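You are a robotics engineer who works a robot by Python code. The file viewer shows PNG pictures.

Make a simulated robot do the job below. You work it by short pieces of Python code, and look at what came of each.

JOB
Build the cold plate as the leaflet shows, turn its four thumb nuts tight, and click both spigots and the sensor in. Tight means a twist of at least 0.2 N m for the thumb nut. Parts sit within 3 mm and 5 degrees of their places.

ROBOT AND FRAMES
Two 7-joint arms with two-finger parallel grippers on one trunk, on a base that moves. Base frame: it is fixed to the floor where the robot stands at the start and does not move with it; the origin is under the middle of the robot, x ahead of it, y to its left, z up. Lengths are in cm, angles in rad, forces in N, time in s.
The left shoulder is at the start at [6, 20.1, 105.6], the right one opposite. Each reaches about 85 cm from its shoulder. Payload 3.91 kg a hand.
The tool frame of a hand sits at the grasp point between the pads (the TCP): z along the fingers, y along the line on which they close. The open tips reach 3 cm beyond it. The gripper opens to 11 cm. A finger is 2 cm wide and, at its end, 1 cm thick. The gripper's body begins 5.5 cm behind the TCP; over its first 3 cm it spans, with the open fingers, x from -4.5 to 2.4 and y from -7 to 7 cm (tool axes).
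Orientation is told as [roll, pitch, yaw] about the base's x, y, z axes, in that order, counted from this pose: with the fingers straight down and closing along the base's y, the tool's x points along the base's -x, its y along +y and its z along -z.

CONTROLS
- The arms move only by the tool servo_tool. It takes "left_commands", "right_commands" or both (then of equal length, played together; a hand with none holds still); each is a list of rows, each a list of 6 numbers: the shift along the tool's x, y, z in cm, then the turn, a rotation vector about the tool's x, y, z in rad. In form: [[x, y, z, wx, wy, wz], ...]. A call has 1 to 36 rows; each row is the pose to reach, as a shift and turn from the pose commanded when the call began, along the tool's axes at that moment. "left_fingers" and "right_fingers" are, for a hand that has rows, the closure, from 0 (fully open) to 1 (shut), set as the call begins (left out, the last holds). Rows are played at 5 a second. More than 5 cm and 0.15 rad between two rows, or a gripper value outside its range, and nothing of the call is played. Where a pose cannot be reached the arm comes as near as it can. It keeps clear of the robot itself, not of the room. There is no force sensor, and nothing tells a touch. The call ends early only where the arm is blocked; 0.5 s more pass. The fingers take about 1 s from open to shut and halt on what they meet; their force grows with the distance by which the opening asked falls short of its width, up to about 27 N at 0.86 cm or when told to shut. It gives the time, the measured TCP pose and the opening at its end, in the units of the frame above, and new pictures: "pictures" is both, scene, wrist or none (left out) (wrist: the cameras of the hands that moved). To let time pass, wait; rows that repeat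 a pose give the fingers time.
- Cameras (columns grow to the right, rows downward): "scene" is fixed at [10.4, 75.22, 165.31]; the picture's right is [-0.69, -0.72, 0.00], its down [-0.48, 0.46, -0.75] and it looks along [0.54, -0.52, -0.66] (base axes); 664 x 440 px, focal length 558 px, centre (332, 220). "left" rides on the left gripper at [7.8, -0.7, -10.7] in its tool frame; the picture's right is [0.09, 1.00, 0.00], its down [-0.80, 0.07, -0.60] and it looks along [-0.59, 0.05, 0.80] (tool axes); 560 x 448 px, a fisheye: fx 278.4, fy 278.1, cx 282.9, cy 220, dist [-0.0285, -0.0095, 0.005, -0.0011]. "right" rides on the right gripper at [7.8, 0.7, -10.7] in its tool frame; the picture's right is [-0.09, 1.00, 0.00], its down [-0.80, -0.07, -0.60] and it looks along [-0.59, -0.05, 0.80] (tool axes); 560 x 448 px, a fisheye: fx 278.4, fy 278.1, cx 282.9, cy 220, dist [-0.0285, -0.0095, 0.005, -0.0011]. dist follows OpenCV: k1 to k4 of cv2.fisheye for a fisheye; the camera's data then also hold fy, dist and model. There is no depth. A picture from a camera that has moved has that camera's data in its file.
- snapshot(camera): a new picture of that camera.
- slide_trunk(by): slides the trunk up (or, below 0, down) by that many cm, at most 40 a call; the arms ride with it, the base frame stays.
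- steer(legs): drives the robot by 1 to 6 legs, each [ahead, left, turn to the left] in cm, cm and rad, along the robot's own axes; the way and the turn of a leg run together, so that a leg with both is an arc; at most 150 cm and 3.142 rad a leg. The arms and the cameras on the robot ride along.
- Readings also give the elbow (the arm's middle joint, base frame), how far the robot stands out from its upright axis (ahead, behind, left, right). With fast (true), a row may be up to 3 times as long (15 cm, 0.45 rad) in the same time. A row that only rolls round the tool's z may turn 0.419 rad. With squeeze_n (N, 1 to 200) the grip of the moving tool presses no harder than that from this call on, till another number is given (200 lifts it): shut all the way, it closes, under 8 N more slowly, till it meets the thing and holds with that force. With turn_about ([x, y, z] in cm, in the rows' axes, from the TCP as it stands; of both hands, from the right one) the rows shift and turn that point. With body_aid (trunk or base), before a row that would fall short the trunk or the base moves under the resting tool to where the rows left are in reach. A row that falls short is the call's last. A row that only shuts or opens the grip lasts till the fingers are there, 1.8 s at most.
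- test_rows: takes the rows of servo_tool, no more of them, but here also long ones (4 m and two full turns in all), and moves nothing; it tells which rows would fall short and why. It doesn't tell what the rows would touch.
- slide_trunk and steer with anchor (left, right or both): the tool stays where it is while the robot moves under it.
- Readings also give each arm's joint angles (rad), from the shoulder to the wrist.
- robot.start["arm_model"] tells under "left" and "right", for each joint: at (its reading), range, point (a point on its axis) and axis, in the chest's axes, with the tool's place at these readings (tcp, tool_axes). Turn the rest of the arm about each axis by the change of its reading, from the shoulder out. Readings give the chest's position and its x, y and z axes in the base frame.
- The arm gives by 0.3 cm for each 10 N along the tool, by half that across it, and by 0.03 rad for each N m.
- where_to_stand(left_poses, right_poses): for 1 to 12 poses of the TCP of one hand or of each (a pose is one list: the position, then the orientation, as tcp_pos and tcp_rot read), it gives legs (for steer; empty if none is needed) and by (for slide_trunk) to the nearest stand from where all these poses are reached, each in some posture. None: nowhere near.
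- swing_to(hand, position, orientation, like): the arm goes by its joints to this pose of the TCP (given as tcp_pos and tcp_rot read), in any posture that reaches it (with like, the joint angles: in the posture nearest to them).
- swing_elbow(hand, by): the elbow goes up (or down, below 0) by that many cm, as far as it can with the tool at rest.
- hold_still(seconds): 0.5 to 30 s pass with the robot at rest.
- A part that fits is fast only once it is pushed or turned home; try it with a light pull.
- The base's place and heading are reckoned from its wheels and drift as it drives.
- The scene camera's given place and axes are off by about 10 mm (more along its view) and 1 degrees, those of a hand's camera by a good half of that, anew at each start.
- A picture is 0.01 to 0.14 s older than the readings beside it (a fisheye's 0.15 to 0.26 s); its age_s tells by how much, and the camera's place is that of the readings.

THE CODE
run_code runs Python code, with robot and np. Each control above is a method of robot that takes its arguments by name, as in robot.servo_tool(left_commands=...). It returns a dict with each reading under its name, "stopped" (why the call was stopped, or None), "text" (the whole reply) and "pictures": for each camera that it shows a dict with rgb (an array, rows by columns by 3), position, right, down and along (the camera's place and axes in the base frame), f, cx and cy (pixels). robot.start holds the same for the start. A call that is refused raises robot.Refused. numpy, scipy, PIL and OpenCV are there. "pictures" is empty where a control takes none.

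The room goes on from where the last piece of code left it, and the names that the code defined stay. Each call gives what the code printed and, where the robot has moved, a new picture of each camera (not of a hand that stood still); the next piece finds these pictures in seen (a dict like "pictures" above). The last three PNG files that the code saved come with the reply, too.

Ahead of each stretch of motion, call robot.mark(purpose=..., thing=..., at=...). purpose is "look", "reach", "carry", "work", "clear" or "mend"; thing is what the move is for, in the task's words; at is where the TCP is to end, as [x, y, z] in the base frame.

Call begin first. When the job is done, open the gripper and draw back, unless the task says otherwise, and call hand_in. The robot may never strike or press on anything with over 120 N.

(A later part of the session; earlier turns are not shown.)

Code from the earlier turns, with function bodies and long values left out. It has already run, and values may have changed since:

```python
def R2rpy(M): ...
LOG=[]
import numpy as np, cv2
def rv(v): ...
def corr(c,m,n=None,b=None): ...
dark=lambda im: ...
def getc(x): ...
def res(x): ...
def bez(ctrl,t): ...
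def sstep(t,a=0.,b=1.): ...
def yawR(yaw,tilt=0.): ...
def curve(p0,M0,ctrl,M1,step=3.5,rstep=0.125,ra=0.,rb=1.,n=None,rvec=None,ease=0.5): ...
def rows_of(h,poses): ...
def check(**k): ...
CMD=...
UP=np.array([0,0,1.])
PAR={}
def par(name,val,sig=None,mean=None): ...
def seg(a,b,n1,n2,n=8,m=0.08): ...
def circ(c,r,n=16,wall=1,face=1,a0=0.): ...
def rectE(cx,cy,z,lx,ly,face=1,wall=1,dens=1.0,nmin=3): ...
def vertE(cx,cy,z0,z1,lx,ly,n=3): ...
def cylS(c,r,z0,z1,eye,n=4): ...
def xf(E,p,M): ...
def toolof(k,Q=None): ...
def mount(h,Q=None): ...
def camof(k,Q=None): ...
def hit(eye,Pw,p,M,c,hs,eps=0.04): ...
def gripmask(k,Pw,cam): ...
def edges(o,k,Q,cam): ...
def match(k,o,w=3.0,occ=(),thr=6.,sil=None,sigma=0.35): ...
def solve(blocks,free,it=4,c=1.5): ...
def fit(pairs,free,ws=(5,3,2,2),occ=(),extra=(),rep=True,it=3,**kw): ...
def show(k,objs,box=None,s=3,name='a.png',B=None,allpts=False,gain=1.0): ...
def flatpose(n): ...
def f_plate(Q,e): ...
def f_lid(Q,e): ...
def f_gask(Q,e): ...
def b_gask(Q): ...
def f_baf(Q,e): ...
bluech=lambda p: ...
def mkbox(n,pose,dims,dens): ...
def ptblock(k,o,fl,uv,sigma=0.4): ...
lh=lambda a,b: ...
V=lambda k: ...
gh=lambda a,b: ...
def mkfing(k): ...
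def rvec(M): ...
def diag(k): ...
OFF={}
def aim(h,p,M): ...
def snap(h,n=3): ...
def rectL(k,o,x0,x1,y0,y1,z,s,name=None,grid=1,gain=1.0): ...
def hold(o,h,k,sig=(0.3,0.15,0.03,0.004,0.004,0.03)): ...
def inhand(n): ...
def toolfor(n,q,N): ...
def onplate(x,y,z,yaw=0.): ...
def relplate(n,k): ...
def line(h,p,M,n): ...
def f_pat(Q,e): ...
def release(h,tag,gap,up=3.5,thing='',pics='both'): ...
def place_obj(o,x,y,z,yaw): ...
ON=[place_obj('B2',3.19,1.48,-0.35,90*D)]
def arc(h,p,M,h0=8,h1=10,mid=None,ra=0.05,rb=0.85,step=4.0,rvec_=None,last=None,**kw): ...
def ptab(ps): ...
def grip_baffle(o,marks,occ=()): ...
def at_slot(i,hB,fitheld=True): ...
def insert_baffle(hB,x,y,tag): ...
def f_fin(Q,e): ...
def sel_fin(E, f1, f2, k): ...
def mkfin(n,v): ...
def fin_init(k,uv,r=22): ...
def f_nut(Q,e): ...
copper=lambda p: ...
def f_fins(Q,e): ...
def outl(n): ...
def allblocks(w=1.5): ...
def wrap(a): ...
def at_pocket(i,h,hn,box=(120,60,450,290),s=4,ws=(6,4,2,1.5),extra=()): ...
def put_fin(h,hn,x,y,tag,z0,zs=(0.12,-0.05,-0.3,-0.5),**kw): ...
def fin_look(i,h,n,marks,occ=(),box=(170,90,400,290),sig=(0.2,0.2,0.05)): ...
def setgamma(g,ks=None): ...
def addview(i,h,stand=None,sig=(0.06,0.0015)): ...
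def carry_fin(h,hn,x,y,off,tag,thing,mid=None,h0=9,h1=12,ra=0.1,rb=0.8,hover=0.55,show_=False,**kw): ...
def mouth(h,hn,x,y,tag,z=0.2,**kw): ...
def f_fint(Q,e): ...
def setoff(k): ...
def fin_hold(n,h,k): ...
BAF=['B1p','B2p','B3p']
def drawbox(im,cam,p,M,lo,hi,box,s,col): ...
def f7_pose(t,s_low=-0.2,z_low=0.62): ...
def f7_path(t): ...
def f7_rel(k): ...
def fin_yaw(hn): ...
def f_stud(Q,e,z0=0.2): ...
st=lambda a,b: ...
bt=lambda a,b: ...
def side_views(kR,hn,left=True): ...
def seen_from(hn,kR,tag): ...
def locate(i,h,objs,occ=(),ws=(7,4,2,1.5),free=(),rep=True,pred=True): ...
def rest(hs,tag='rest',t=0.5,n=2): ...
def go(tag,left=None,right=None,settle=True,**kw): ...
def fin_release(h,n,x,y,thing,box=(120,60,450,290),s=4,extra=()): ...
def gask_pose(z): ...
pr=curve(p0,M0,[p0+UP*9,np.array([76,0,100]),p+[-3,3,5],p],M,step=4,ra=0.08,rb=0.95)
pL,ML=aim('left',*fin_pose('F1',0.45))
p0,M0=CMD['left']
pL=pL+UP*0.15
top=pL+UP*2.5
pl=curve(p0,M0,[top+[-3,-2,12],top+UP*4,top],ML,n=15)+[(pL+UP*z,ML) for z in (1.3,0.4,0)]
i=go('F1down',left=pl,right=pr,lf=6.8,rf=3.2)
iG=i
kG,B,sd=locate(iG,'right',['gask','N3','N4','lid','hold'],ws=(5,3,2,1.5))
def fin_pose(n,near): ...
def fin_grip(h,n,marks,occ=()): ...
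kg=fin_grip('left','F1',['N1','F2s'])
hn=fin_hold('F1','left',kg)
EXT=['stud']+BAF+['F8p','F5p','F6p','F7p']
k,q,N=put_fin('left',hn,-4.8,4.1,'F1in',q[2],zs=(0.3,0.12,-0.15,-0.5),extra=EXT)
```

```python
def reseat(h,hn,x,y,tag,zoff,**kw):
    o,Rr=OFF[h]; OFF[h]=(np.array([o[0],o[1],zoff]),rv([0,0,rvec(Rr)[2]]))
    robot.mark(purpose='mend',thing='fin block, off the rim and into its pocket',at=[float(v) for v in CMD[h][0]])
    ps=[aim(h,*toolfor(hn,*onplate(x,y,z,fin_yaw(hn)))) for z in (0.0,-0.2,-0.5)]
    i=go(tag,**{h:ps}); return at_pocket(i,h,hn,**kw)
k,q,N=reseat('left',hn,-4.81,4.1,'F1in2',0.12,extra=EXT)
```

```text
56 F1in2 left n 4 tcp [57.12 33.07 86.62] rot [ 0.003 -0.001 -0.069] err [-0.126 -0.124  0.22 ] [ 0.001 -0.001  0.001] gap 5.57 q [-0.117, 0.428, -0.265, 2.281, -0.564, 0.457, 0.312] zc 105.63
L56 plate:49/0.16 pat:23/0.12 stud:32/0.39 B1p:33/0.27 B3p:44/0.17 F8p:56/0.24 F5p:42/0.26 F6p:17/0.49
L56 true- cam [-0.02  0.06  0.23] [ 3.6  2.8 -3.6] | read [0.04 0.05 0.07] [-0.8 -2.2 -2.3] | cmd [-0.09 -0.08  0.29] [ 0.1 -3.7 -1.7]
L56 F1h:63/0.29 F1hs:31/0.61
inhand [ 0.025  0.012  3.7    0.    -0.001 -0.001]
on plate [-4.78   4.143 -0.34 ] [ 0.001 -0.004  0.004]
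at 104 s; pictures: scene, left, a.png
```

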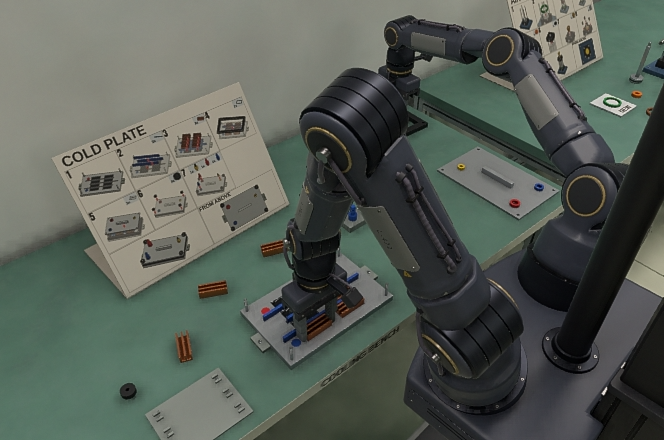

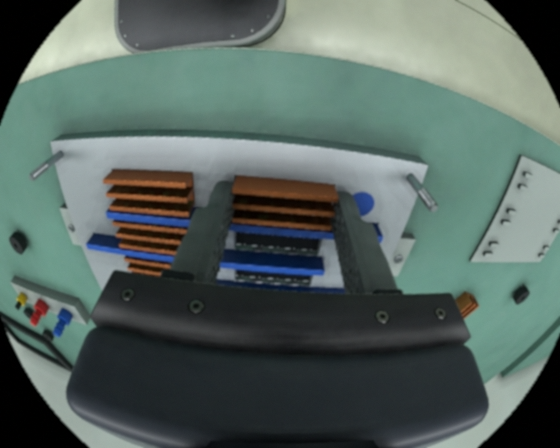

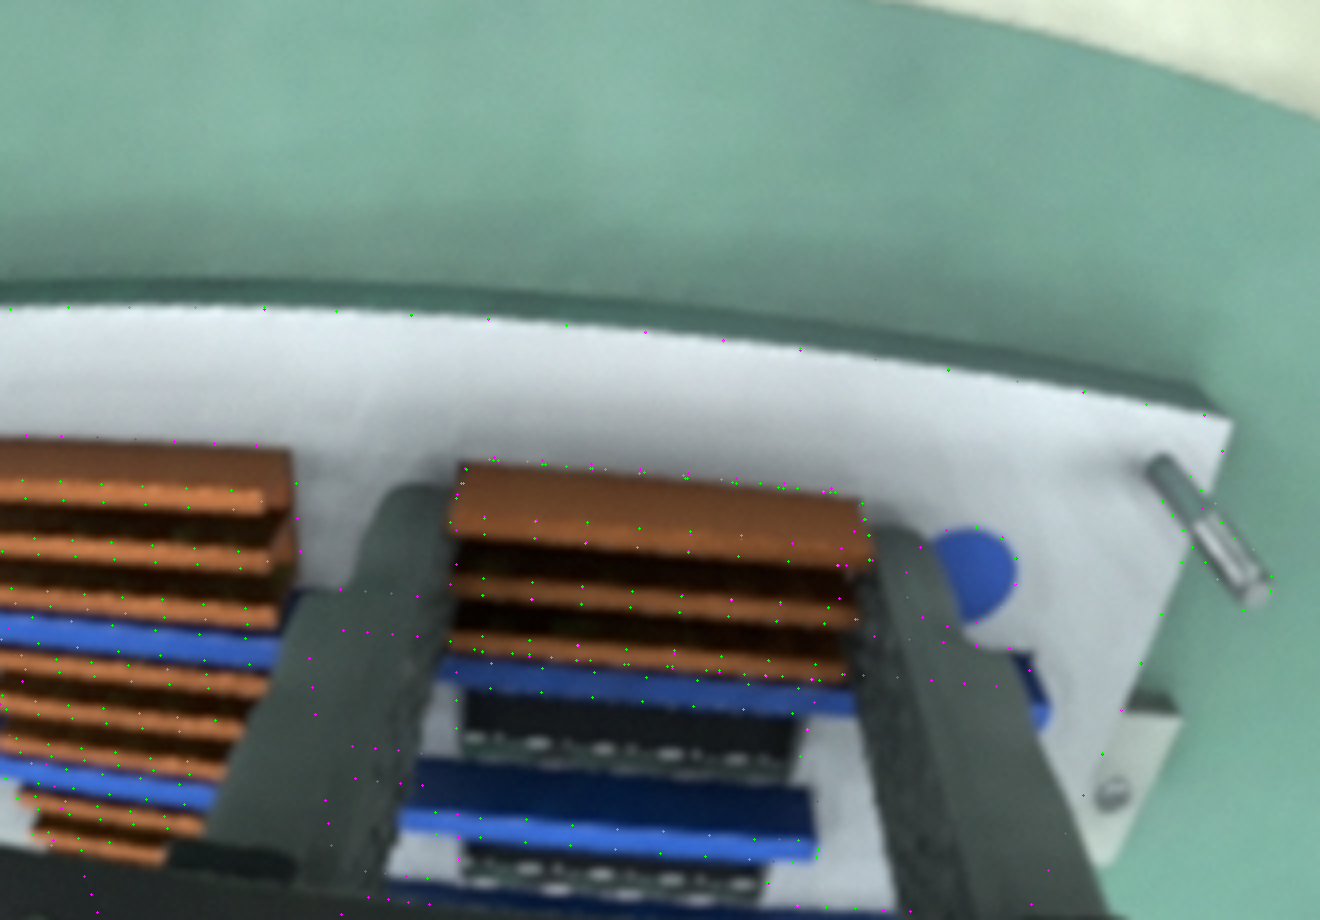

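```python
k=fin_release('left','F1',-4.8,4.1,'fin block 5',extra=EXT)
def reach_fin(h,n,near,off,thing,marks,h0=7,h1=12,occ=(),**kw):
    OFF[h]=off; p,M=aim(h,*fin_pose(n,near)); p0,M0=CMD[h]; top=p+UP*2.2
    ps=curve(p0,M0,[p0+UP*h0,top+UP*(h1-3),top+UP*(h1-3)*0.4,top],M,step=4.0,ra=0.05,rb=0.88)+[(p+UP*z,M) for z in (1.0,0.25,0)]
    t=check(**{h:ps}); ptab(ps)
    if not t.startswith('every'): print(t); return
    robot.mark(purpose='reach',thing=thing,at=[float(v) for v in p])
    i=go(n+'down',**{h:ps}); return fin_look(i,h,n,marks,occ)
LO=(np.array([-0.07,0.02,0.1]),rv([0,0,0.003]))
if abs(PAR['F1p'][2]+0.4)<0.15:
    k=reach_fin('left','F2',1.1,LO,'fin block 6',['rack','N1'])
```

```text
57 F1rel left n 6 tcp [57.25 33.29 89.58] rot [ 0.003 -0.001 -0.069] err [0.004 0.096 0.18 ] [ 0.001 -0.001  0.001] gap 6.74 q [-0.126, 0.328, -0.232, 2.265, -0.518, 0.578, 0.272] zc 105.63
L57 plate:56/0.13 pat:42/0.18 stud:32/0.23 B1p:38/0.24 B2p:37/0.24 B3p:43/0.21 F8p:55/0.24 F5p:35/0.27 F6p:19/0.51 F7p:2/0.06
L57 true- cam [ 0.07 -0.07  0.12] [ 1.6  0.  -1.3] | read [-0.03 -0.08 -0.03] [-1.1 -2.4 -1.7] | cmd [-0.03  0.02  0.15] [-0.2 -3.9 -1.1]
L57 F1p:60/0.20
F1p [-4.889  4.122 -0.37   0.012  0.012  0.01 ] [0.029 0.024 0.037 0.018 0.009 0.01 ]
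[[57.984 34.203 91.8    0.002  0.    -0.033]
 [59.343 36.061 93.146  0.002  0.     0.068]
 [60.66  37.863 93.869  0.002  0.     0.181]
 [61.946 39.622 94.303  0.001  0.     0.302]
 [63.217 41.36  94.543  0.001 -0.     0.429]
 [64.488 43.098 94.621  0.001 -0.     0.559]
 [65.77  44.853 94.539  0.001 -0.     0.689]
 [67.079 46.643 94.271  0.001 -0.     0.816]
 [68.437 48.499 93.737  0.    -0.     0.937]
 [69.874 50.466 92.697  0.    -0.     1.05 ]
 [71.157 52.22  90.483  0.     0.     1.123]
 [71.43  52.594 87.754  0.     0.     1.123]
 [71.43  52.594 86.554  0.     0.     1.123]
 [71.43  52.594 85.804  0.     0.     1.123]
 [71.43  52.594 85.554  0.     0.     1.123]]
58 F2down left n 16 tcp [71.16 52.55 85.68] rot [-0.004  0.     1.123] err [-0.27  -0.044  0.126] [-0.002 -0.004 -0.   ] gap 6.74 q [0.222, 0.7, -0.398, 1.518, -0.068, 0.784, 0.654] zc 105.63
L58 rack:42/0.13 F2s:32/0.26 F2:66/0.20
L58 true- cam [-0.12  0.07 -0.03] [-3.5 -3.2 -1.4] | read [-0.01  0.07 -0.08] [-1.9 -3.9  0.4] | cmd [-0.28  0.02  0.05] [-3.7 -7.5  0.3]
fin in tool [-0.111 -0.121  3.63 ] yaw off 0.0057 sd z 0.015
at 110 s; pictures: scene, left, a.png
```

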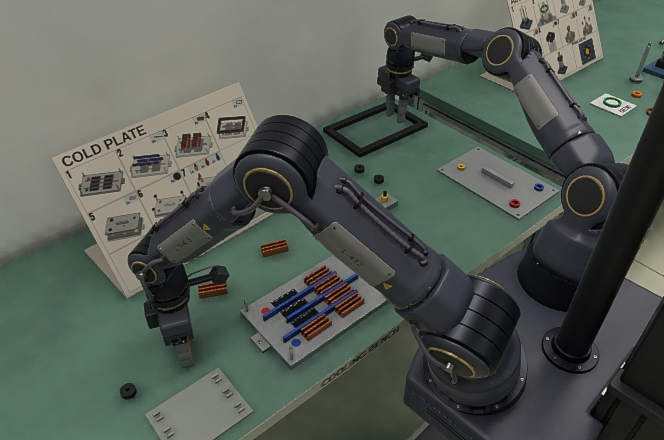

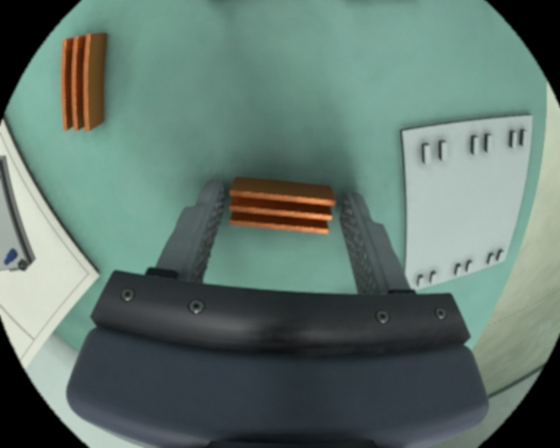

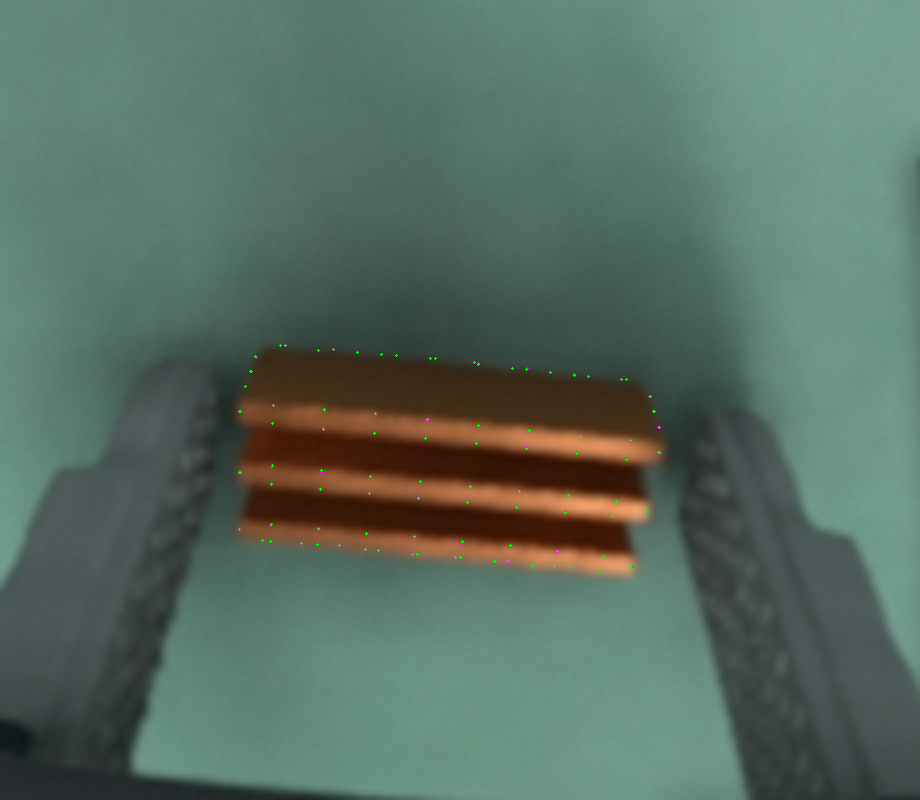

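```python
def carry_fin(h,hn,x,y,off,tag,thing,h0=11,h1=9,ra=0.1,rb=0.85,hover=1.55,**kw):
    OFF[h]=off
    p,M=aim(h,*toolfor(hn,*onplate(x,y,hover,fin_yaw(hn)))); p0,M0=CMD[h]; top=p+UP*1.3
    ps=curve(p0,M0,[p0+UP*h0,top+UP*h1,top+UP*h1*0.4,top],M,step=4.0,ra=ra,rb=rb)+[(p+UP*0.35,M),(p,M)]
    t=check(**{h:ps}); ptab(ps)
    if not t.startswith('every'): print(t); return None
    robot.mark(purpose='carry',thing=thing,at=[float(v) for v in p-UP*(hover+0.4)])
    i=go(tag,**{h:ps}); return at_pocket(i,h,hn,**kw)
kg=fin_grip('left','F2',['rack','F3s'])
hn=fin_hold('F2','left',kg); EXT=EXT+['F1p']
if abs(LOG[-1]['r']['left_finger_gap']-5.59)<0.1:
    LO=(np.array([-0.06,-0.04,0.12]),rv([0,0,0.0]))
    k,q,N=carry_fin('left',hn,-1.6,4.1,LO,'F2carry','fin block 6 to its pocket',extra=EXT)
```

```text
corr [0.184 0.034 0.052]
59 F2grip left n 2 tcp [71.41 52.52 85.65] rot [0.005 0.    1.113] err [-0.204 -0.108  0.044] [ 0.001  0.002 -0.004] gap 5.59 q [0.218, 0.707, -0.398, 1.506, -0.073, 0.798, 0.653] zc 105.63
L59 rack:46/0.16 F3s:32/0.33 F2s:31/0.19 F2:68/0.27
L59 true- cam [ 0.03 -0.05  0.08] [-0.4 -1.2 -2.1] | read [-0.07  0.03  0.07] [-1.5 -2.7  0.6] | cmd [-0.27 -0.08  0.12] [-0.8 -1.2 -3.8]
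fin in tool [-0.034  0.01   3.749] yaw off -0.0026 sd z 0.007
[[71.352 52.168 88.248  0.003 -0.     1.117]
 [70.577 50.811 90.632  0.003  0.     1.033]
 [69.706 49.287 92.163  0.003  0.     0.925]
 [68.813 47.722 93.261  0.003  0.     0.808]
 [67.902 46.127 94.089  0.003  0.     0.686]
 [66.974 44.5   94.714  0.003  0.     0.56 ]
 [66.022 42.833 95.164  0.003  0.     0.432]
 [65.039 41.111 95.443  0.002  0.     0.306]
 [64.009 39.307 95.527  0.002  0.     0.184]
 [62.902 37.368 95.335  0.002  0.     0.067]
 [61.647 35.171 94.57   0.002  0.    -0.041]
 [60.552 33.252 92.465  0.002  0.    -0.077]
 [60.342 32.885 89.809  0.002  0.    -0.077]
 [60.342 32.885 88.859  0.002  0.    -0.077]
 [60.342 32.885 88.509  0.002  0.    -0.077]]
60 F2carry left n 16 tcp [60.16 32.8  88.56] rot [-0.003  0.003 -0.075] err [-0.182 -0.085  0.051] [-0.005  0.003  0.002] gap 5.6 q [-0.112, 0.422, -0.218, 2.168, -0.48, 0.586, 0.239] zc 105.63
L60 plate:79/0.12 pat:34/0.21 stud:47/0.39 B1p:54/0.28 B2p:34/0.29 B3p:27/0.19 F8p:58/0.23 F5p:54/0.17 F6p:40/0.27 F7p:25/0.32 F1p:57/0.21
L60 true- cam [0.08 0.06 0.14] [ 1.1  1.8 -0.5] | read [0.09 0.13 0.12] [ 2.   1.  -1.8] | cmd [-0.09  0.04  0.17] [-2.7  4.2  0.2]
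L60 F2h:59/0.29 F2hs:22/0.30
inhand [-0.032  0.007  3.738  0.001 -0.    -0.001]
on plate [-1.658  4.164  1.608] [-0.004  0.004  0.001]
at 115 s; pictures: scene, left, a.png
```

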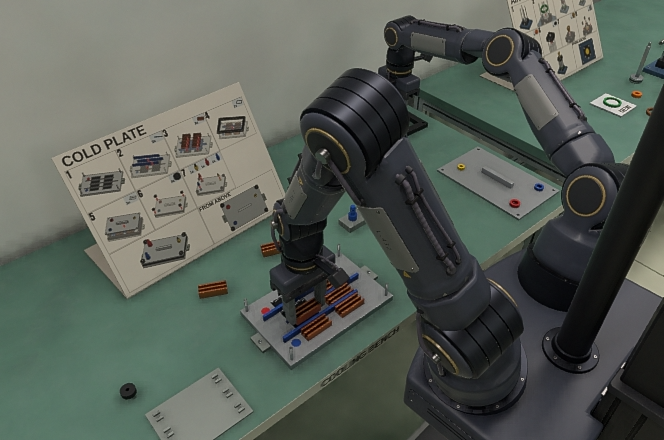

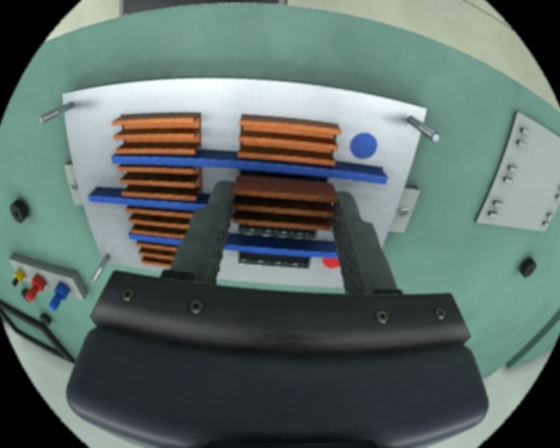

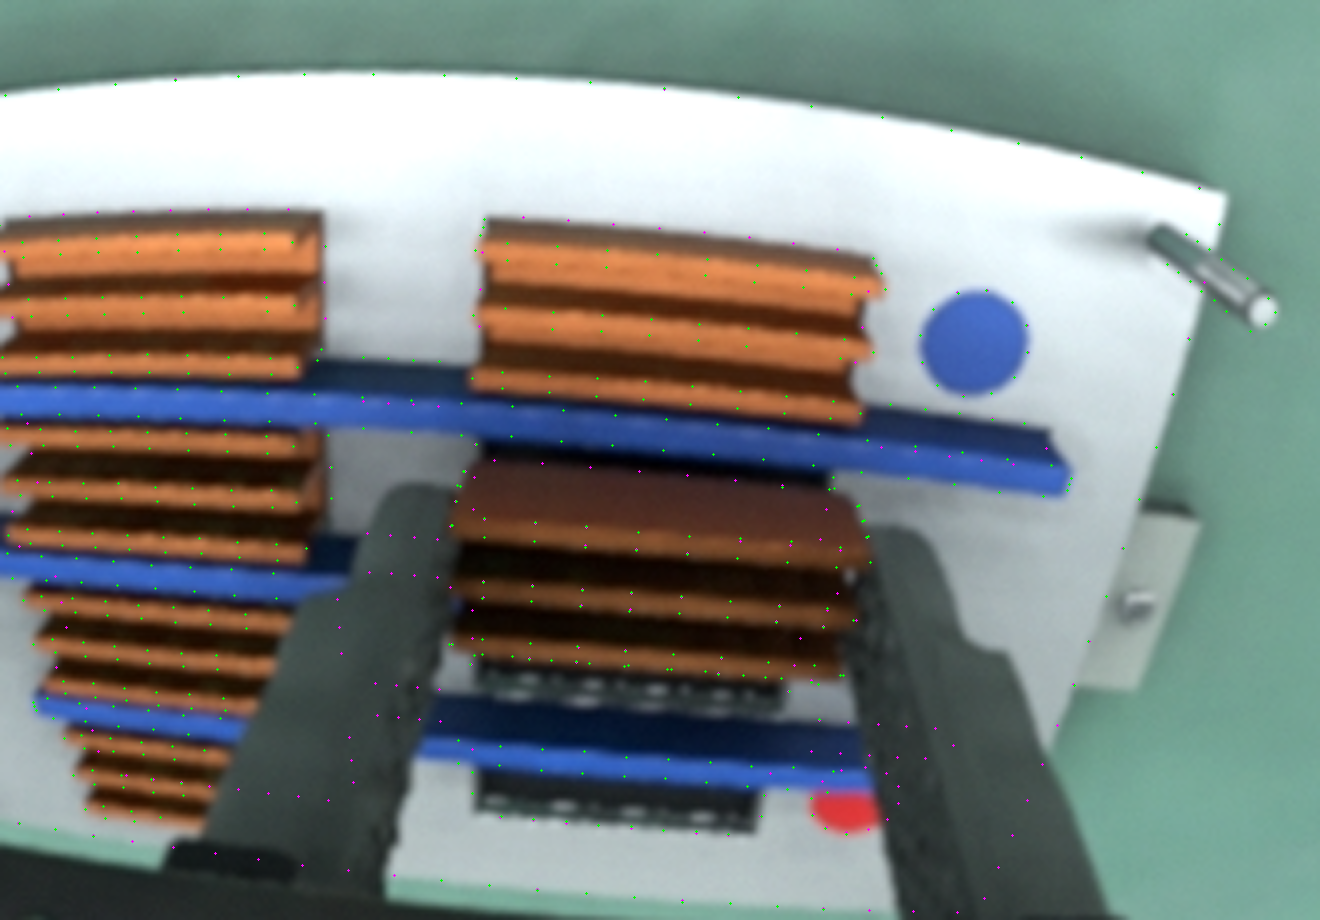

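```python
ZS=(1.1,0.6,0.2,-0.15,-0.5)
k,q,N=put_fin('left',hn,-1.6,4.1,'F2in',0,zs=ZS,extra=EXT)
```

```text
61 F2in left n 6 tcp [60.12 32.82 86.62] rot [ 0.005 -0.001 -0.075] err [-0.259  0.016  0.219] [0.001 0.    0.003] gap 5.6 q [-0.117, 0.483, -0.241, 2.175, -0.508, 0.515, 0.271] zc 105.64
L61 plate:66/0.12 pat:30/0.19 stud:45/0.30 B1p:54/0.22 B2p:34/0.23 B3p:41/0.20 F8p:56/0.31 F5p:53/0.18 F6p:39/0.31 F7p:12/0.39 F1p:52/0.32
L61 true- cam [ 0.1  -0.03  0.24] [ 0.4  2.2 -3.1] | read [0.13 0.01 0.13] [ 0.7  1.3 -1.4] | cmd [-0.13  0.02  0.35] [1.7 1.6 2. ]
L61 F2h:53/0.17 F2hs:15/0.12
inhand [-0.051  0.002  3.766  0.001  0.001 -0.001]
on plate [-1.617  4.086 -0.35 ] [0.003 0.001 0.002]
at 116 s; pictures: scene, left, a.png
```

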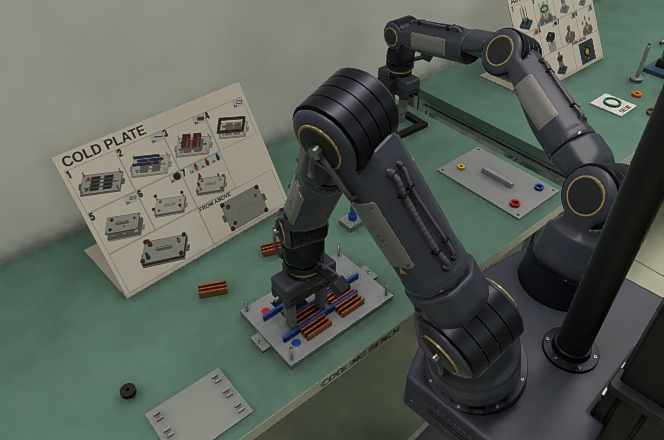

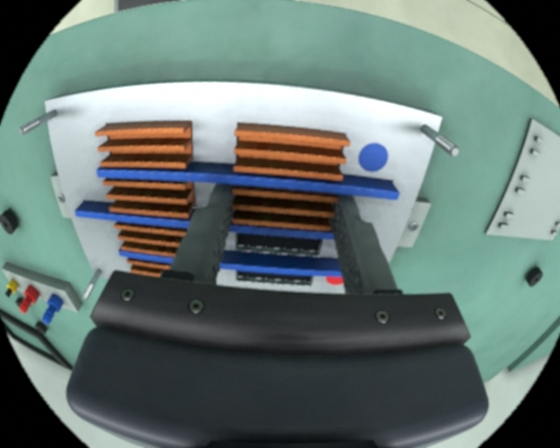

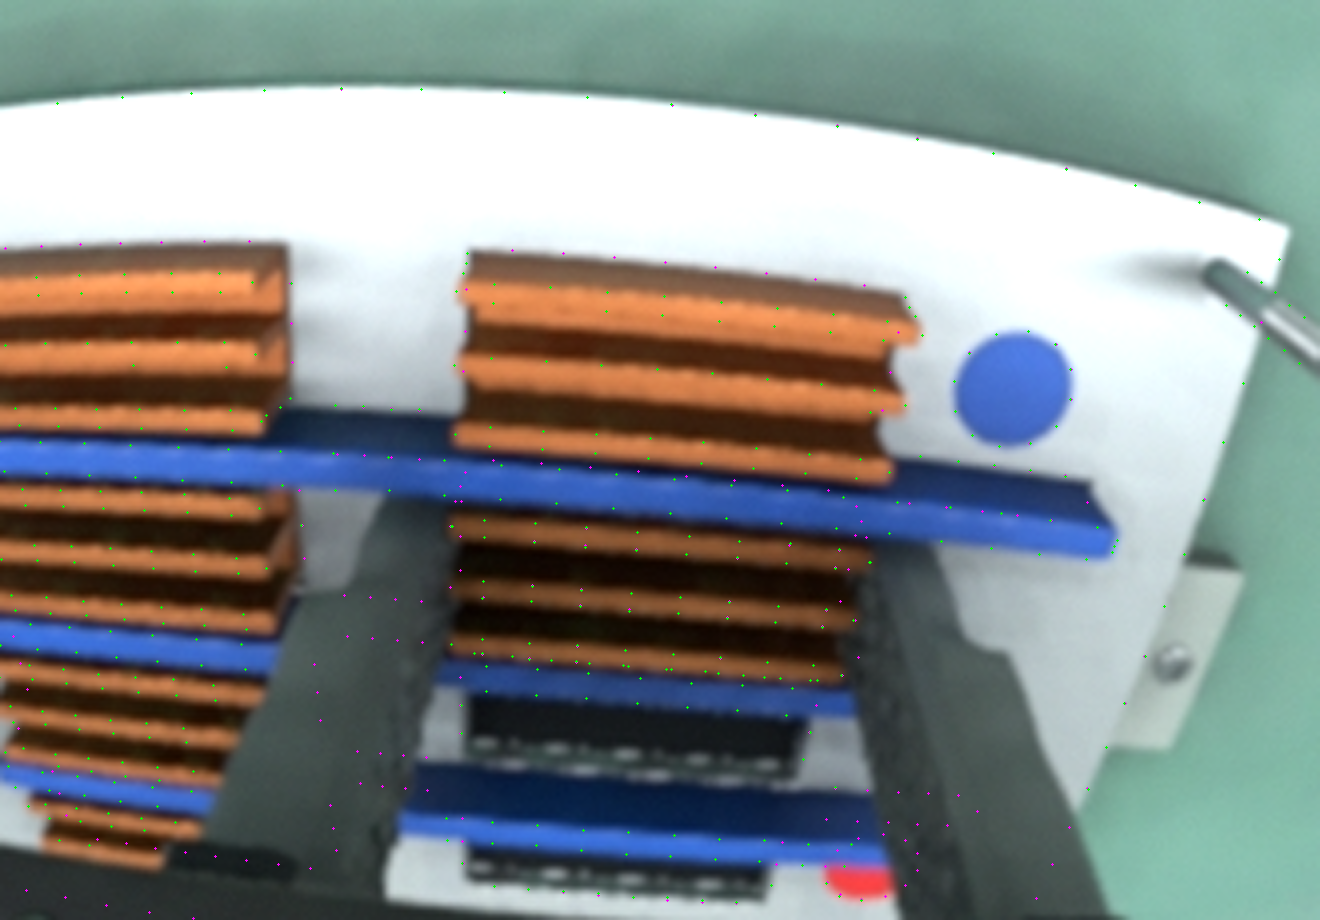

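```python
k=fin_release('left','F2',-1.6,4.1,'fin block 6',extra=EXT); EXT=EXT+['F2p']
if abs(PAR['F2p'][2]+0.4)<0.15:
    k=reach_fin('left','F3',-0.5,(np.array([-0.15,0.0,0.12]),rv([0,0,0.0])),'fin block 7',['plate','F4s'],h0=7,h1=11)
```

```text
62 F2rel left n 6 tcp [60.3  32.66 89.4 ] rot [ 0.005  0.001 -0.077] err [-0.079 -0.144 -0.001] [0.001 0.002 0.001] gap 6.8 q [-0.133, 0.401, -0.218, 2.162, -0.48, 0.614, 0.25] zc 105.63
L62 plate:80/0.14 pat:36/0.20 stud:46/0.35 B1p:54/0.27 B2p:33/0.24 B3p:45/0.19 F8p:60/0.27 F5p:52/0.21 F6p:30/0.29 F7p:14/0.32 F1p:60/0.28
L62 true- cam [ 0.09 -0.01  0.18] [ 1.6  0.5 -1.4] | read [-0.01  0.02 -0.  ] [0.1 0.  0.2] | cmd [-0.09 -0.12 -0.  ] [1.2 2.3 1.5]
L62 F2p:54/0.16
F2p [-1.651  4.041 -0.441 -0.009  0.01  -0.004] [0.04  0.026 0.051 0.018 0.01  0.01 ]
[[61.324 33.21  91.716  0.004 -0.001 -0.094]
 [63.805 34.277 93.291  0.003 -0.001 -0.15 ]
 [66.949 35.628 94.065  0.003 -0.001 -0.232]
 [70.34  37.086 94.196  0.002 -0.    -0.328]
 [73.702 38.532 93.702  0.001 -0.    -0.421]
 [76.715 39.827 92.47   0.    -0.    -0.494]
 [78.731 40.694 90.275 -0.     0.    -0.531]
 [79.135 40.867 87.734 -0.     0.    -0.531]
 [79.135 40.867 86.534  0.     0.    -0.531]
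 [79.135 40.867 85.784  0.     0.    -0.531]
 [79.135 40.867 85.534  0.     0.    -0.531]]
63 F3down left n 12 tcp [79.   41.05 85.67] rot [-0.002  0.003 -0.531] err [-0.135  0.183  0.136] [-0.     0.004 -0.   ] gap 6.8 q [0.171, 0.824, -0.072, 1.377, -0.372, 0.899, -0.525] zc 105.63
L63 plate:40/0.16 F4s:18/0.18 F3s:32/0.25 F3:67/0.25
L63 true- cam [ 0.12 -0.06  0.08] [ 3.1 -1.1 -0.2] | read [-0.07 -0.04 -0.03] [ 3.  -0.8 -0.2] | cmd [-0.2   0.14  0.11] [ 2.8  2.8 -0.5]
fin in tool [-0.136 -0.059  3.669] yaw off 0.0076 sd z 0.014
at 121 s; pictures: scene, left, a.png
```

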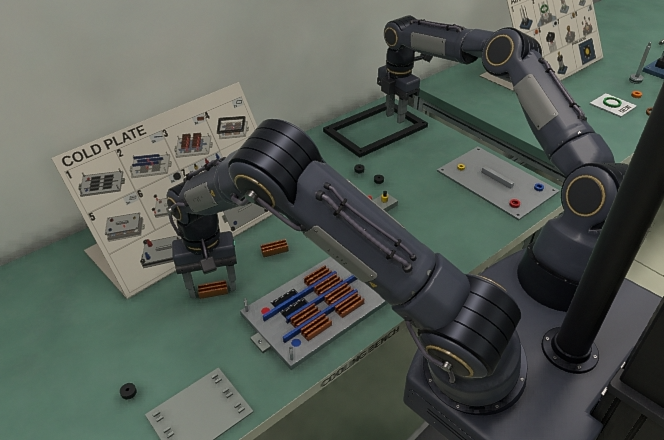

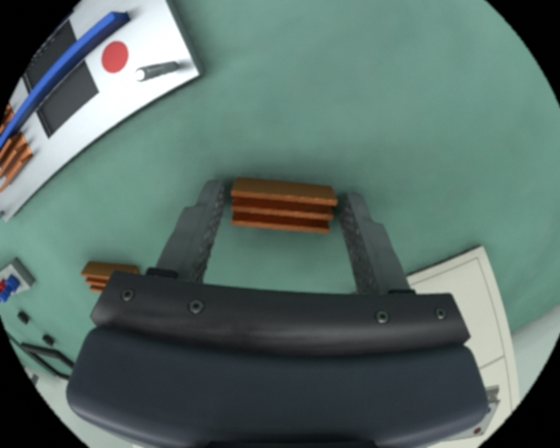

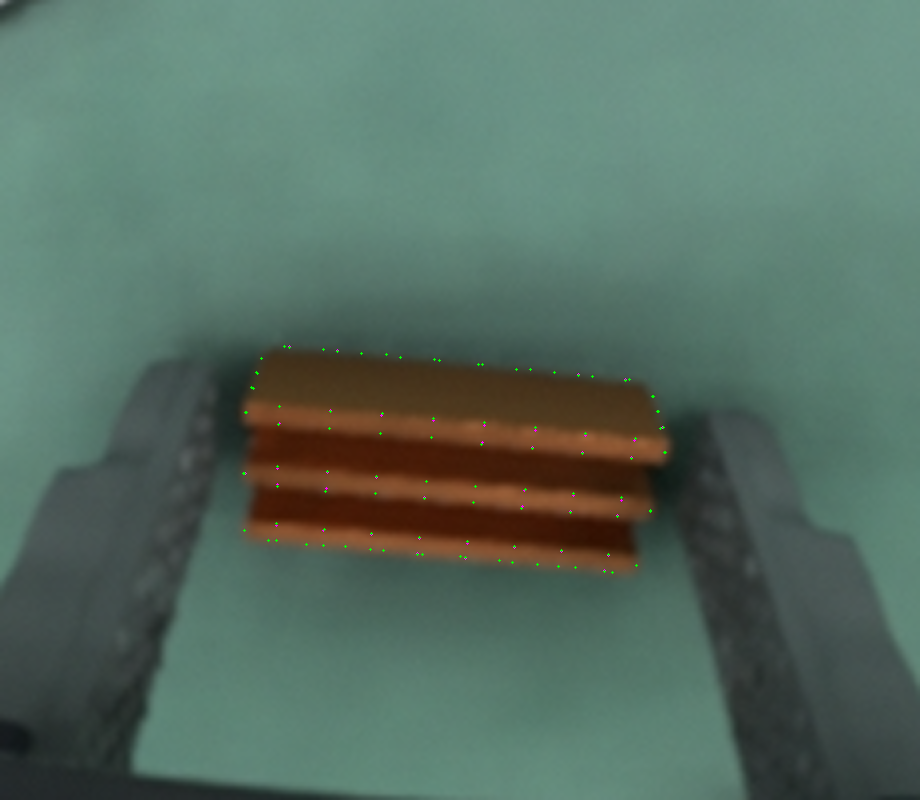

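```python
kg=fin_grip('left','F3',['plate','F4s'])
hn=fin_hold('F3','left',kg)
if abs(LOG[-1]['r']['left_finger_gap']-5.59)<0.1:
    LO=(np.array([-0.1,0.0,0.14]),rv([0,0,0.0]))
    k,q,N=carry_fin('left',hn,1.6,4.1,LO,'F3carry','fin block 7 to its pocket',h0=11,h1=7,extra=EXT)
    if np.hypot(q[0]-1.6,q[1]-4.1)<0.2:
        k,q,N=put_fin('left',hn,1.6,4.1,'F3in',0,zs=ZS,extra=EXT)
```

```text
corr [ 0.077 -0.11   0.01 ]
64 F3grip left n 2 tcp [79.01 40.88 85.65] rot [ 0.    -0.001 -0.541] err [-0.202  0.123  0.106] [ 0.001  0.    -0.003] gap 5.54 q [0.171, 0.824, -0.068, 1.379, -0.374, 0.894, -0.532] zc 105.63
L64 plate:41/0.19 F4s:19/0.17 F3s:32/0.25 F3:67/0.35
L64 true- cam [ 0.04 -0.13  0.18] [ 2.2 -0.5 -1.2] | read [ 0.02 -0.04  0.03] [ 0.6 -0.8  0. ] | cmd [-0.19  0.08  0.13] [ 1.2 -0.5 -2.6]
fin in tool [0.027 0.    3.703] yaw off 0.001 sd z 0.014
[[78.763 40.523 88.413 -0.    -0.002 -0.533]
 [77.002 39.602 91.365 -0.    -0.001 -0.462]
 [74.036 38.053 93.485  0.    -0.001 -0.35 ]
 [70.507 36.209 94.47   0.001 -0.001 -0.224]
 [66.997 34.375 94.25   0.001 -0.001 -0.121]
 [64.281 32.956 92.514  0.001 -0.001 -0.074]
 [63.629 32.616 89.743  0.001 -0.001 -0.074]
 [63.629 32.616 88.793  0.001 -0.001 -0.074]
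 [63.629 32.616 88.443  0.001 -0.001 -0.074]]
65 F3carry left n 10 tcp [63.4  32.63 88.61] rot [ 0.     0.003 -0.075] err [-0.229  0.014  0.167] [-0.001  0.004 -0.001] gap 5.54 q [-0.122, 0.482, -0.218, 2.061, -0.433, 0.627, 0.206] zc 105.63
L65 plate:80/0.15 pat:37/0.12 stud:47/0.36 B1p:54/0.36 B2p:18/0.25 B3p:54/0.16 F8p:59/0.57 F5p:58/0.23 F6p:54/0.21 F7p:40/0.33 F1p:60/0.47 F2p:53/0.39
L65 true- cam [0.07 0.01 0.29] [ 0.9  2.6 -0.4] | read [-0.05  0.01  0.14] [1.2 0.1 0.4] | cmd [-0.28  0.03  0.31] [ 0.5  4.5 -1.1]
L65 F3h:67/0.27 F3hs:31/0.56
inhand [ 0.008 -0.002  3.712  0.    -0.001 -0.   ]
on plate [1.418 4.112 1.71 ] [-0.     0.003 -0.001]
66 F3in left n 6 tcp [63.65 32.58 86.57] rot [-0.002  0.001 -0.076] err [-0.149 -0.011  0.337] [-0.003  0.003 -0.003] gap 5.54 q [-0.105, 0.543, -0.225, 2.054, -0.44, 0.567, 0.208] zc 105.66
L66 plate:79/0.19 pat:36/0.13 stud:36/0.44 B1p:54/0.25 B2p:34/0.30 B3p:54/0.16 F8p:58/0.36 F5p:51/0.25 F6p:54/0.18 F7p:42/0.33 F1p:60/0.60 F2p:50/0.44
L66 true- cam [ 0.11 -0.13  0.  ] [ 3.2  6.4 -0.6] | read [-0.02  0.03  0.01] [2.6 2.5 0.2] | cmd [-0.17  0.02  0.35] [-0.3  5.5 -2.9]
L66 F3h:55/0.20 F3hs:17/0.20
inhand [ 0.012  0.005  3.716  0.001  0.001 -0.001]
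on plate [ 1.699  4.105 -0.463] [-0.001  0.006 -0.001]
at 126 s; pictures: scene, left, a.png
```

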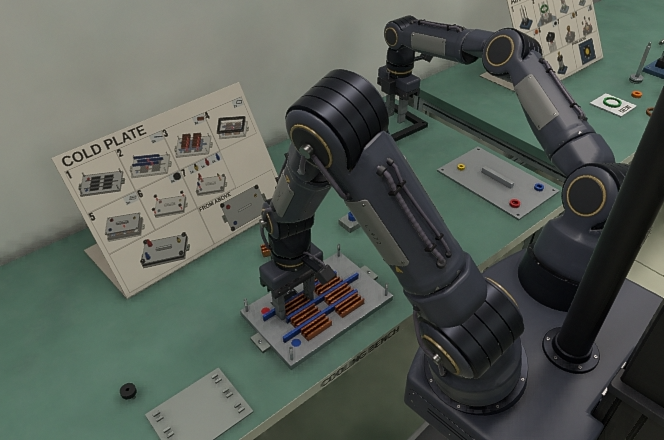

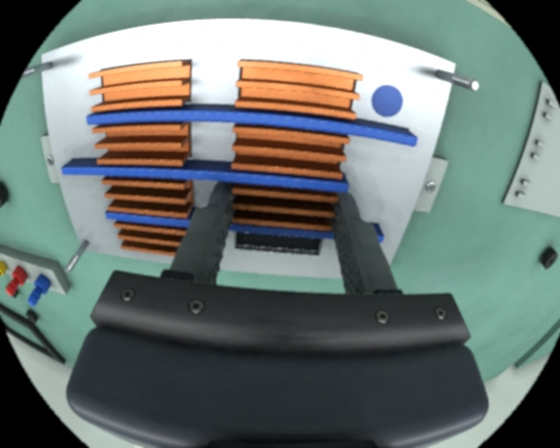

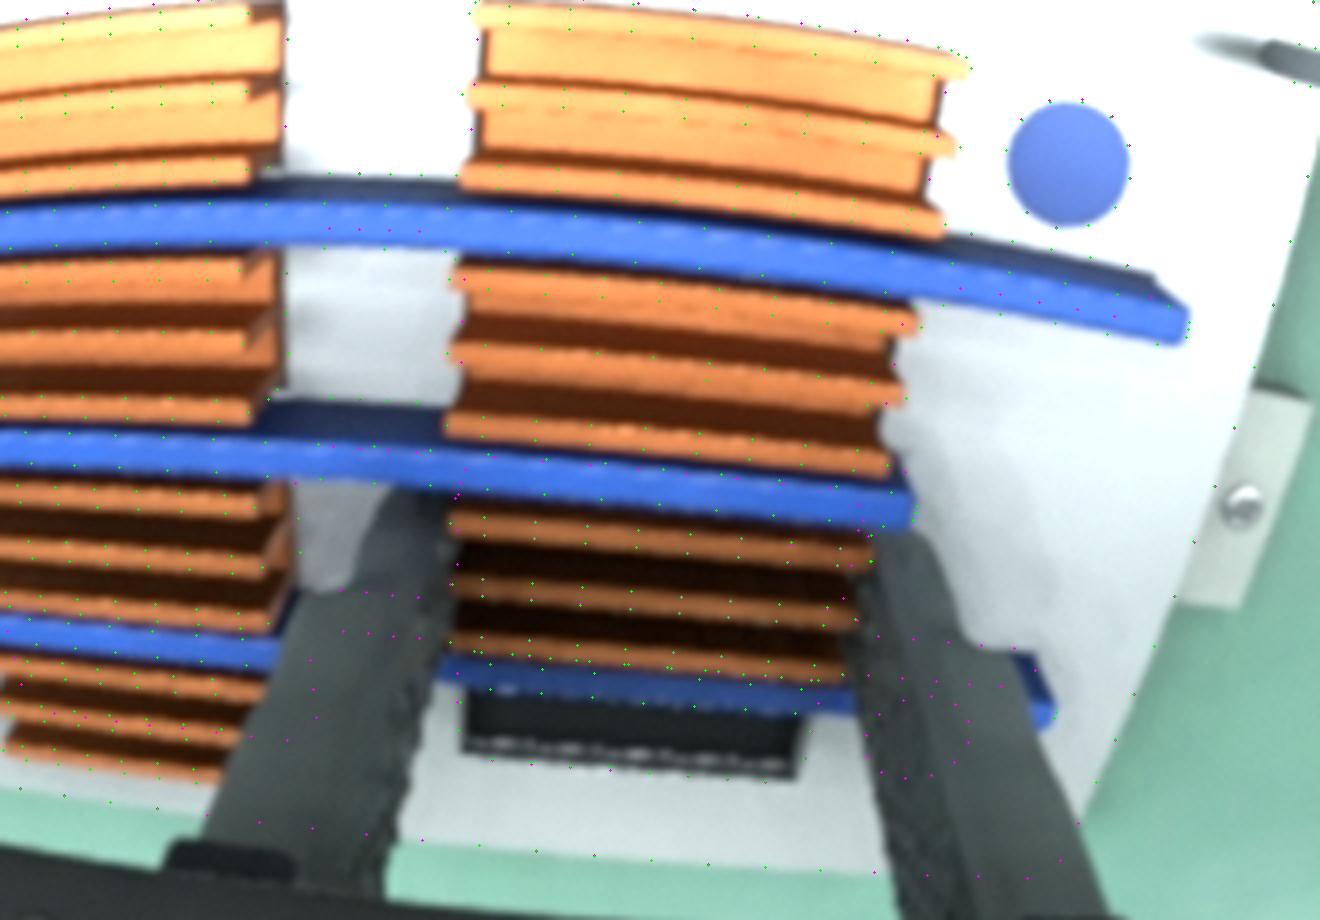

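```python
k=fin_release('left','F3',1.6,4.1,'fin block 7',extra=EXT); EXT=EXT+['F3p']
if abs(PAR['F3p'][2]+0.4)<0.15:
    k=reach_fin('left','F4',-0.4,(np.array([-0.18,0.0,0.12]),rv([0,0,0.0])),'fin block 8',['plate','hold'],h0=7,h1=11,occ=ON)
```

```text
67 F3rel left n 6 tcp [63.6  32.72 89.19] rot [-0.002  0.001 -0.076] err [-0.199  0.129 -0.043] [-0.003  0.003 -0.003] gap 6.79 q [-0.12, 0.468, -0.211, 2.047, -0.422, 0.653, 0.194] zc 105.55
L67 plate:84/0.17 pat:37/0.17 stud:48/0.46 B1p:54/0.34 B2p:35/0.40 B3p:54/0.22 F8p:59/0.54 F5p:55/0.26 F6p:53/0.24 F7p:33/0.32 F1p:60/0.55 F2p:56/0.41
L67 true- cam [ 0.   -0.12  0.06] [ 1.4  1.5 -1. ] | read [-0.01 -0.07  0.03] [0.3 0.5 0.9] | cmd [-0.21  0.06 -0.01] [-2.6  3.5 -2.3]
L67 F3p:56/0.16
F3p [ 1.661  4.112 -0.445 -0.001  0.013 -0.001] [0.033 0.025 0.042 0.018 0.009 0.01 ]
[[64.724 32.123 91.71   0.001 -0.002 -0.09 ]
 [67.294 30.821 93.406  0.001 -0.001 -0.145]
 [70.569 29.162 94.099  0.001 -0.001 -0.224]
 [74.011 27.418 93.909  0.    -0.001 -0.31 ]
 [77.176 25.815 92.756  0.    -0.    -0.382]
 [79.283 24.748 90.426 -0.     0.    -0.424]
 [79.686 24.543 87.734 -0.     0.    -0.424]
 [79.686 24.543 86.534  0.     0.    -0.424]
 [79.686 24.543 85.784  0.     0.    -0.424]
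 [79.686 24.543 85.534  0.     0.    -0.424]]
68 F4down left n 11 tcp [79.5  24.61 85.6 ] rot [ 0.001  0.    -0.423] err [-0.186  0.067  0.066] [ 0.001 -0.     0.001] gap 6.79 q [-0.136, 0.922, -0.068, 1.414, -0.389, 0.876, -0.073] zc 105.55
L68 plate:17/0.20 hold:27/0.16 F4s:32/0.19 F4:68/0.25
L68 true- cam [ 0.05 -0.08  0.23] [2.6 2.3 0.2] | read [-0.01  0.01  0.08] [2.7 0.6 0.8] | cmd [-0.19  0.08  0.14] [3.6 0.2 2.2]
fin in tool [-0.041 -0.055  3.701] yaw off 0.0017 sd z 0.014
at 130 s; pictures: scene, left, a.png
```

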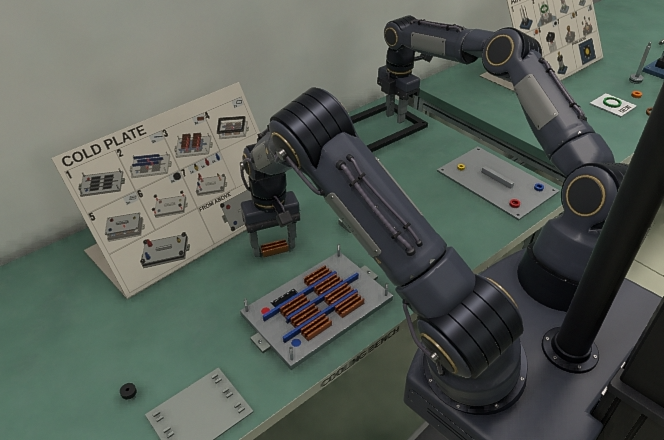

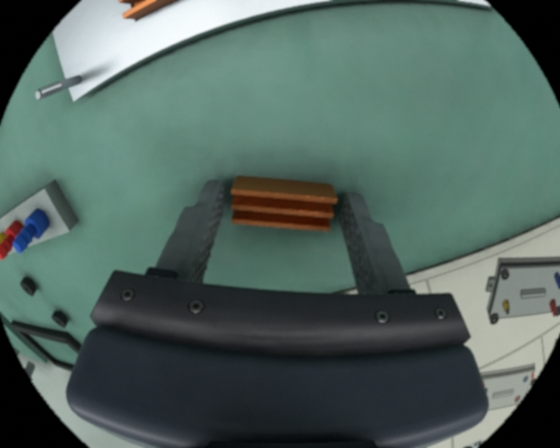

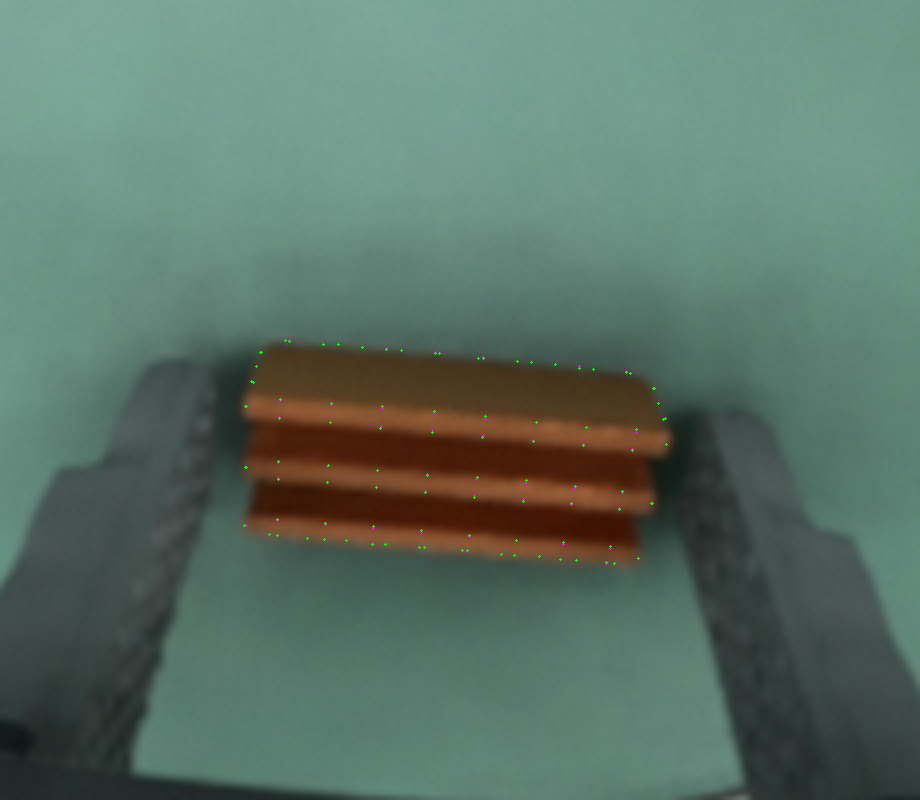

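```python
kg=fin_grip('left','F4',['plate','hold'],occ=ON)
hn=fin_hold('F4','left',kg)
if abs(LOG[-1]['r']['left_finger_gap']-5.59)<0.1:
    LO=(np.array([-0.2,0.02,0.2]),rv([0,0.001,0.0]))
    k,q,N=carry_fin('left',hn,4.8,4.1,LO,'F4carry','fin block 8 to its pocket',h0=8,h1=4,extra=EXT)
    if np.hypot(q[0]-4.8,q[1]-4.1)<0.2:
        k,q,N=put_fin('left',hn,4.8,4.1,'F4in',0,zs=ZS,extra=EXT)
```

```text
corr [ 0.014 -0.054 -0.021]
69 F4grip left n 2 tcp [79.59 24.59 85.56] rot [ 0.001 -0.005 -0.422] err [-0.11   0.101  0.047] [ 0.    -0.005  0.004] gap 5.57 q [-0.134, 0.922, -0.066, 1.412, -0.387, 0.873, -0.075] zc 105.55
L69 plate:16/0.16 hold:27/0.21 F4s:32/0.21 F4:68/0.34
L69 true- cam [-0.02 -0.08  0.05] [5.4 2.6 0.7] | read [-0.03 -0.   -0.04] [3.3 2.5 0.8] | cmd [-0.14  0.1   0.01] [ 3.6 -2.4  4.9]
fin in tool [ 0.03  -0.005  3.548] yaw off 0.0006 sd z 0.015
[[79.105 24.856 88.116 -0.001 -0.001 -0.416]
 [77.043 26.125 90.428 -0.    -0.001 -0.343]
 [74.109 27.932 91.766  0.001 -0.001 -0.235]
 [70.976 29.86  92.174  0.002 -0.002 -0.133]
 [68.154 31.598 91.6    0.003 -0.002 -0.074]
 [66.923 32.356 89.528  0.003 -0.002 -0.074]
 [66.923 32.356 88.578  0.003 -0.002 -0.074]
 [66.923 32.356 88.228  0.003 -0.002 -0.074]]
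70 F4carry left n 9 tcp [66.73 32.51 88.23] rot [ 0.005 -0.004 -0.074] err [-0.193  0.154  0.002] [ 0.002 -0.002 -0.   ] gap 5.57 q [-0.12, 0.553, -0.215, 1.944, -0.398, 0.663, 0.175] zc 105.55
L70 plate:58/0.16 pat:39/0.08 stud:47/0.42 B1p:54/1.45 B2p:54/0.30 B3p:54/0.40 F8p:60/0.51 F5p:59/0.49 F6p:52/0.34 F7p:56/0.38 F1p:58/0.59 F2p:60/0.49 F3p:54/0.49
L70 true- cam [ 0.06 -0.1   0.21] [ 0.6  3.2 -4. ] | read [-0.02 -0.14  0.22] [-0.4  0.7 -3.2] | cmd [-0.22  0.02  0.22] [ 1.4 -1.1 -3.3]
L70 F4h:66/0.40 F4hs:32/0.74
inhand [ 0.013 -0.009  3.551  0.    -0.003 -0.   ]
on plate [4.807 4.095 1.57 ] [ 0.001 -0.005 -0.003]
71 F4in left n 6 tcp [66.93 32.37 86.42] rot [ 0.002  0.002 -0.072] err [-0.005  0.007  0.262] [-0.001  0.    -0.001] gap 5.57 q [-0.108, 0.606, -0.218, 1.939, -0.398, 0.62, 0.183] zc 105.56
L71 plate:61/0.19 pat:38/0.13 stud:47/0.45 B1p:52/1.48 B2p:54/0.22 B3p:54/0.30 F8p:50/0.52 F5p:59/0.33 F6p:56/0.33 F7p:54/0.45 F1p:49/1.05 F2p:60/0.62 F3p:54/0.44
L71 true- cam [ 0.02 -0.05  0.12] [ 2.   1.2 -0.8] | read [-0.13 -0.04  0.  ] [ 1.4 -0.4  2.3] | cmd [-0.13 -0.03  0.26] [ 0.6 -0.4  1.3]
L71 F4h:55/0.25 F4hs:17/0.45
inhand [ 0.026  0.004  3.54   0.    -0.001 -0.   ]
on plate [ 4.875  4.075 -0.45 ] [0.    0.002 0.004]
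at 135 s; pictures: scene, left, a.png
```

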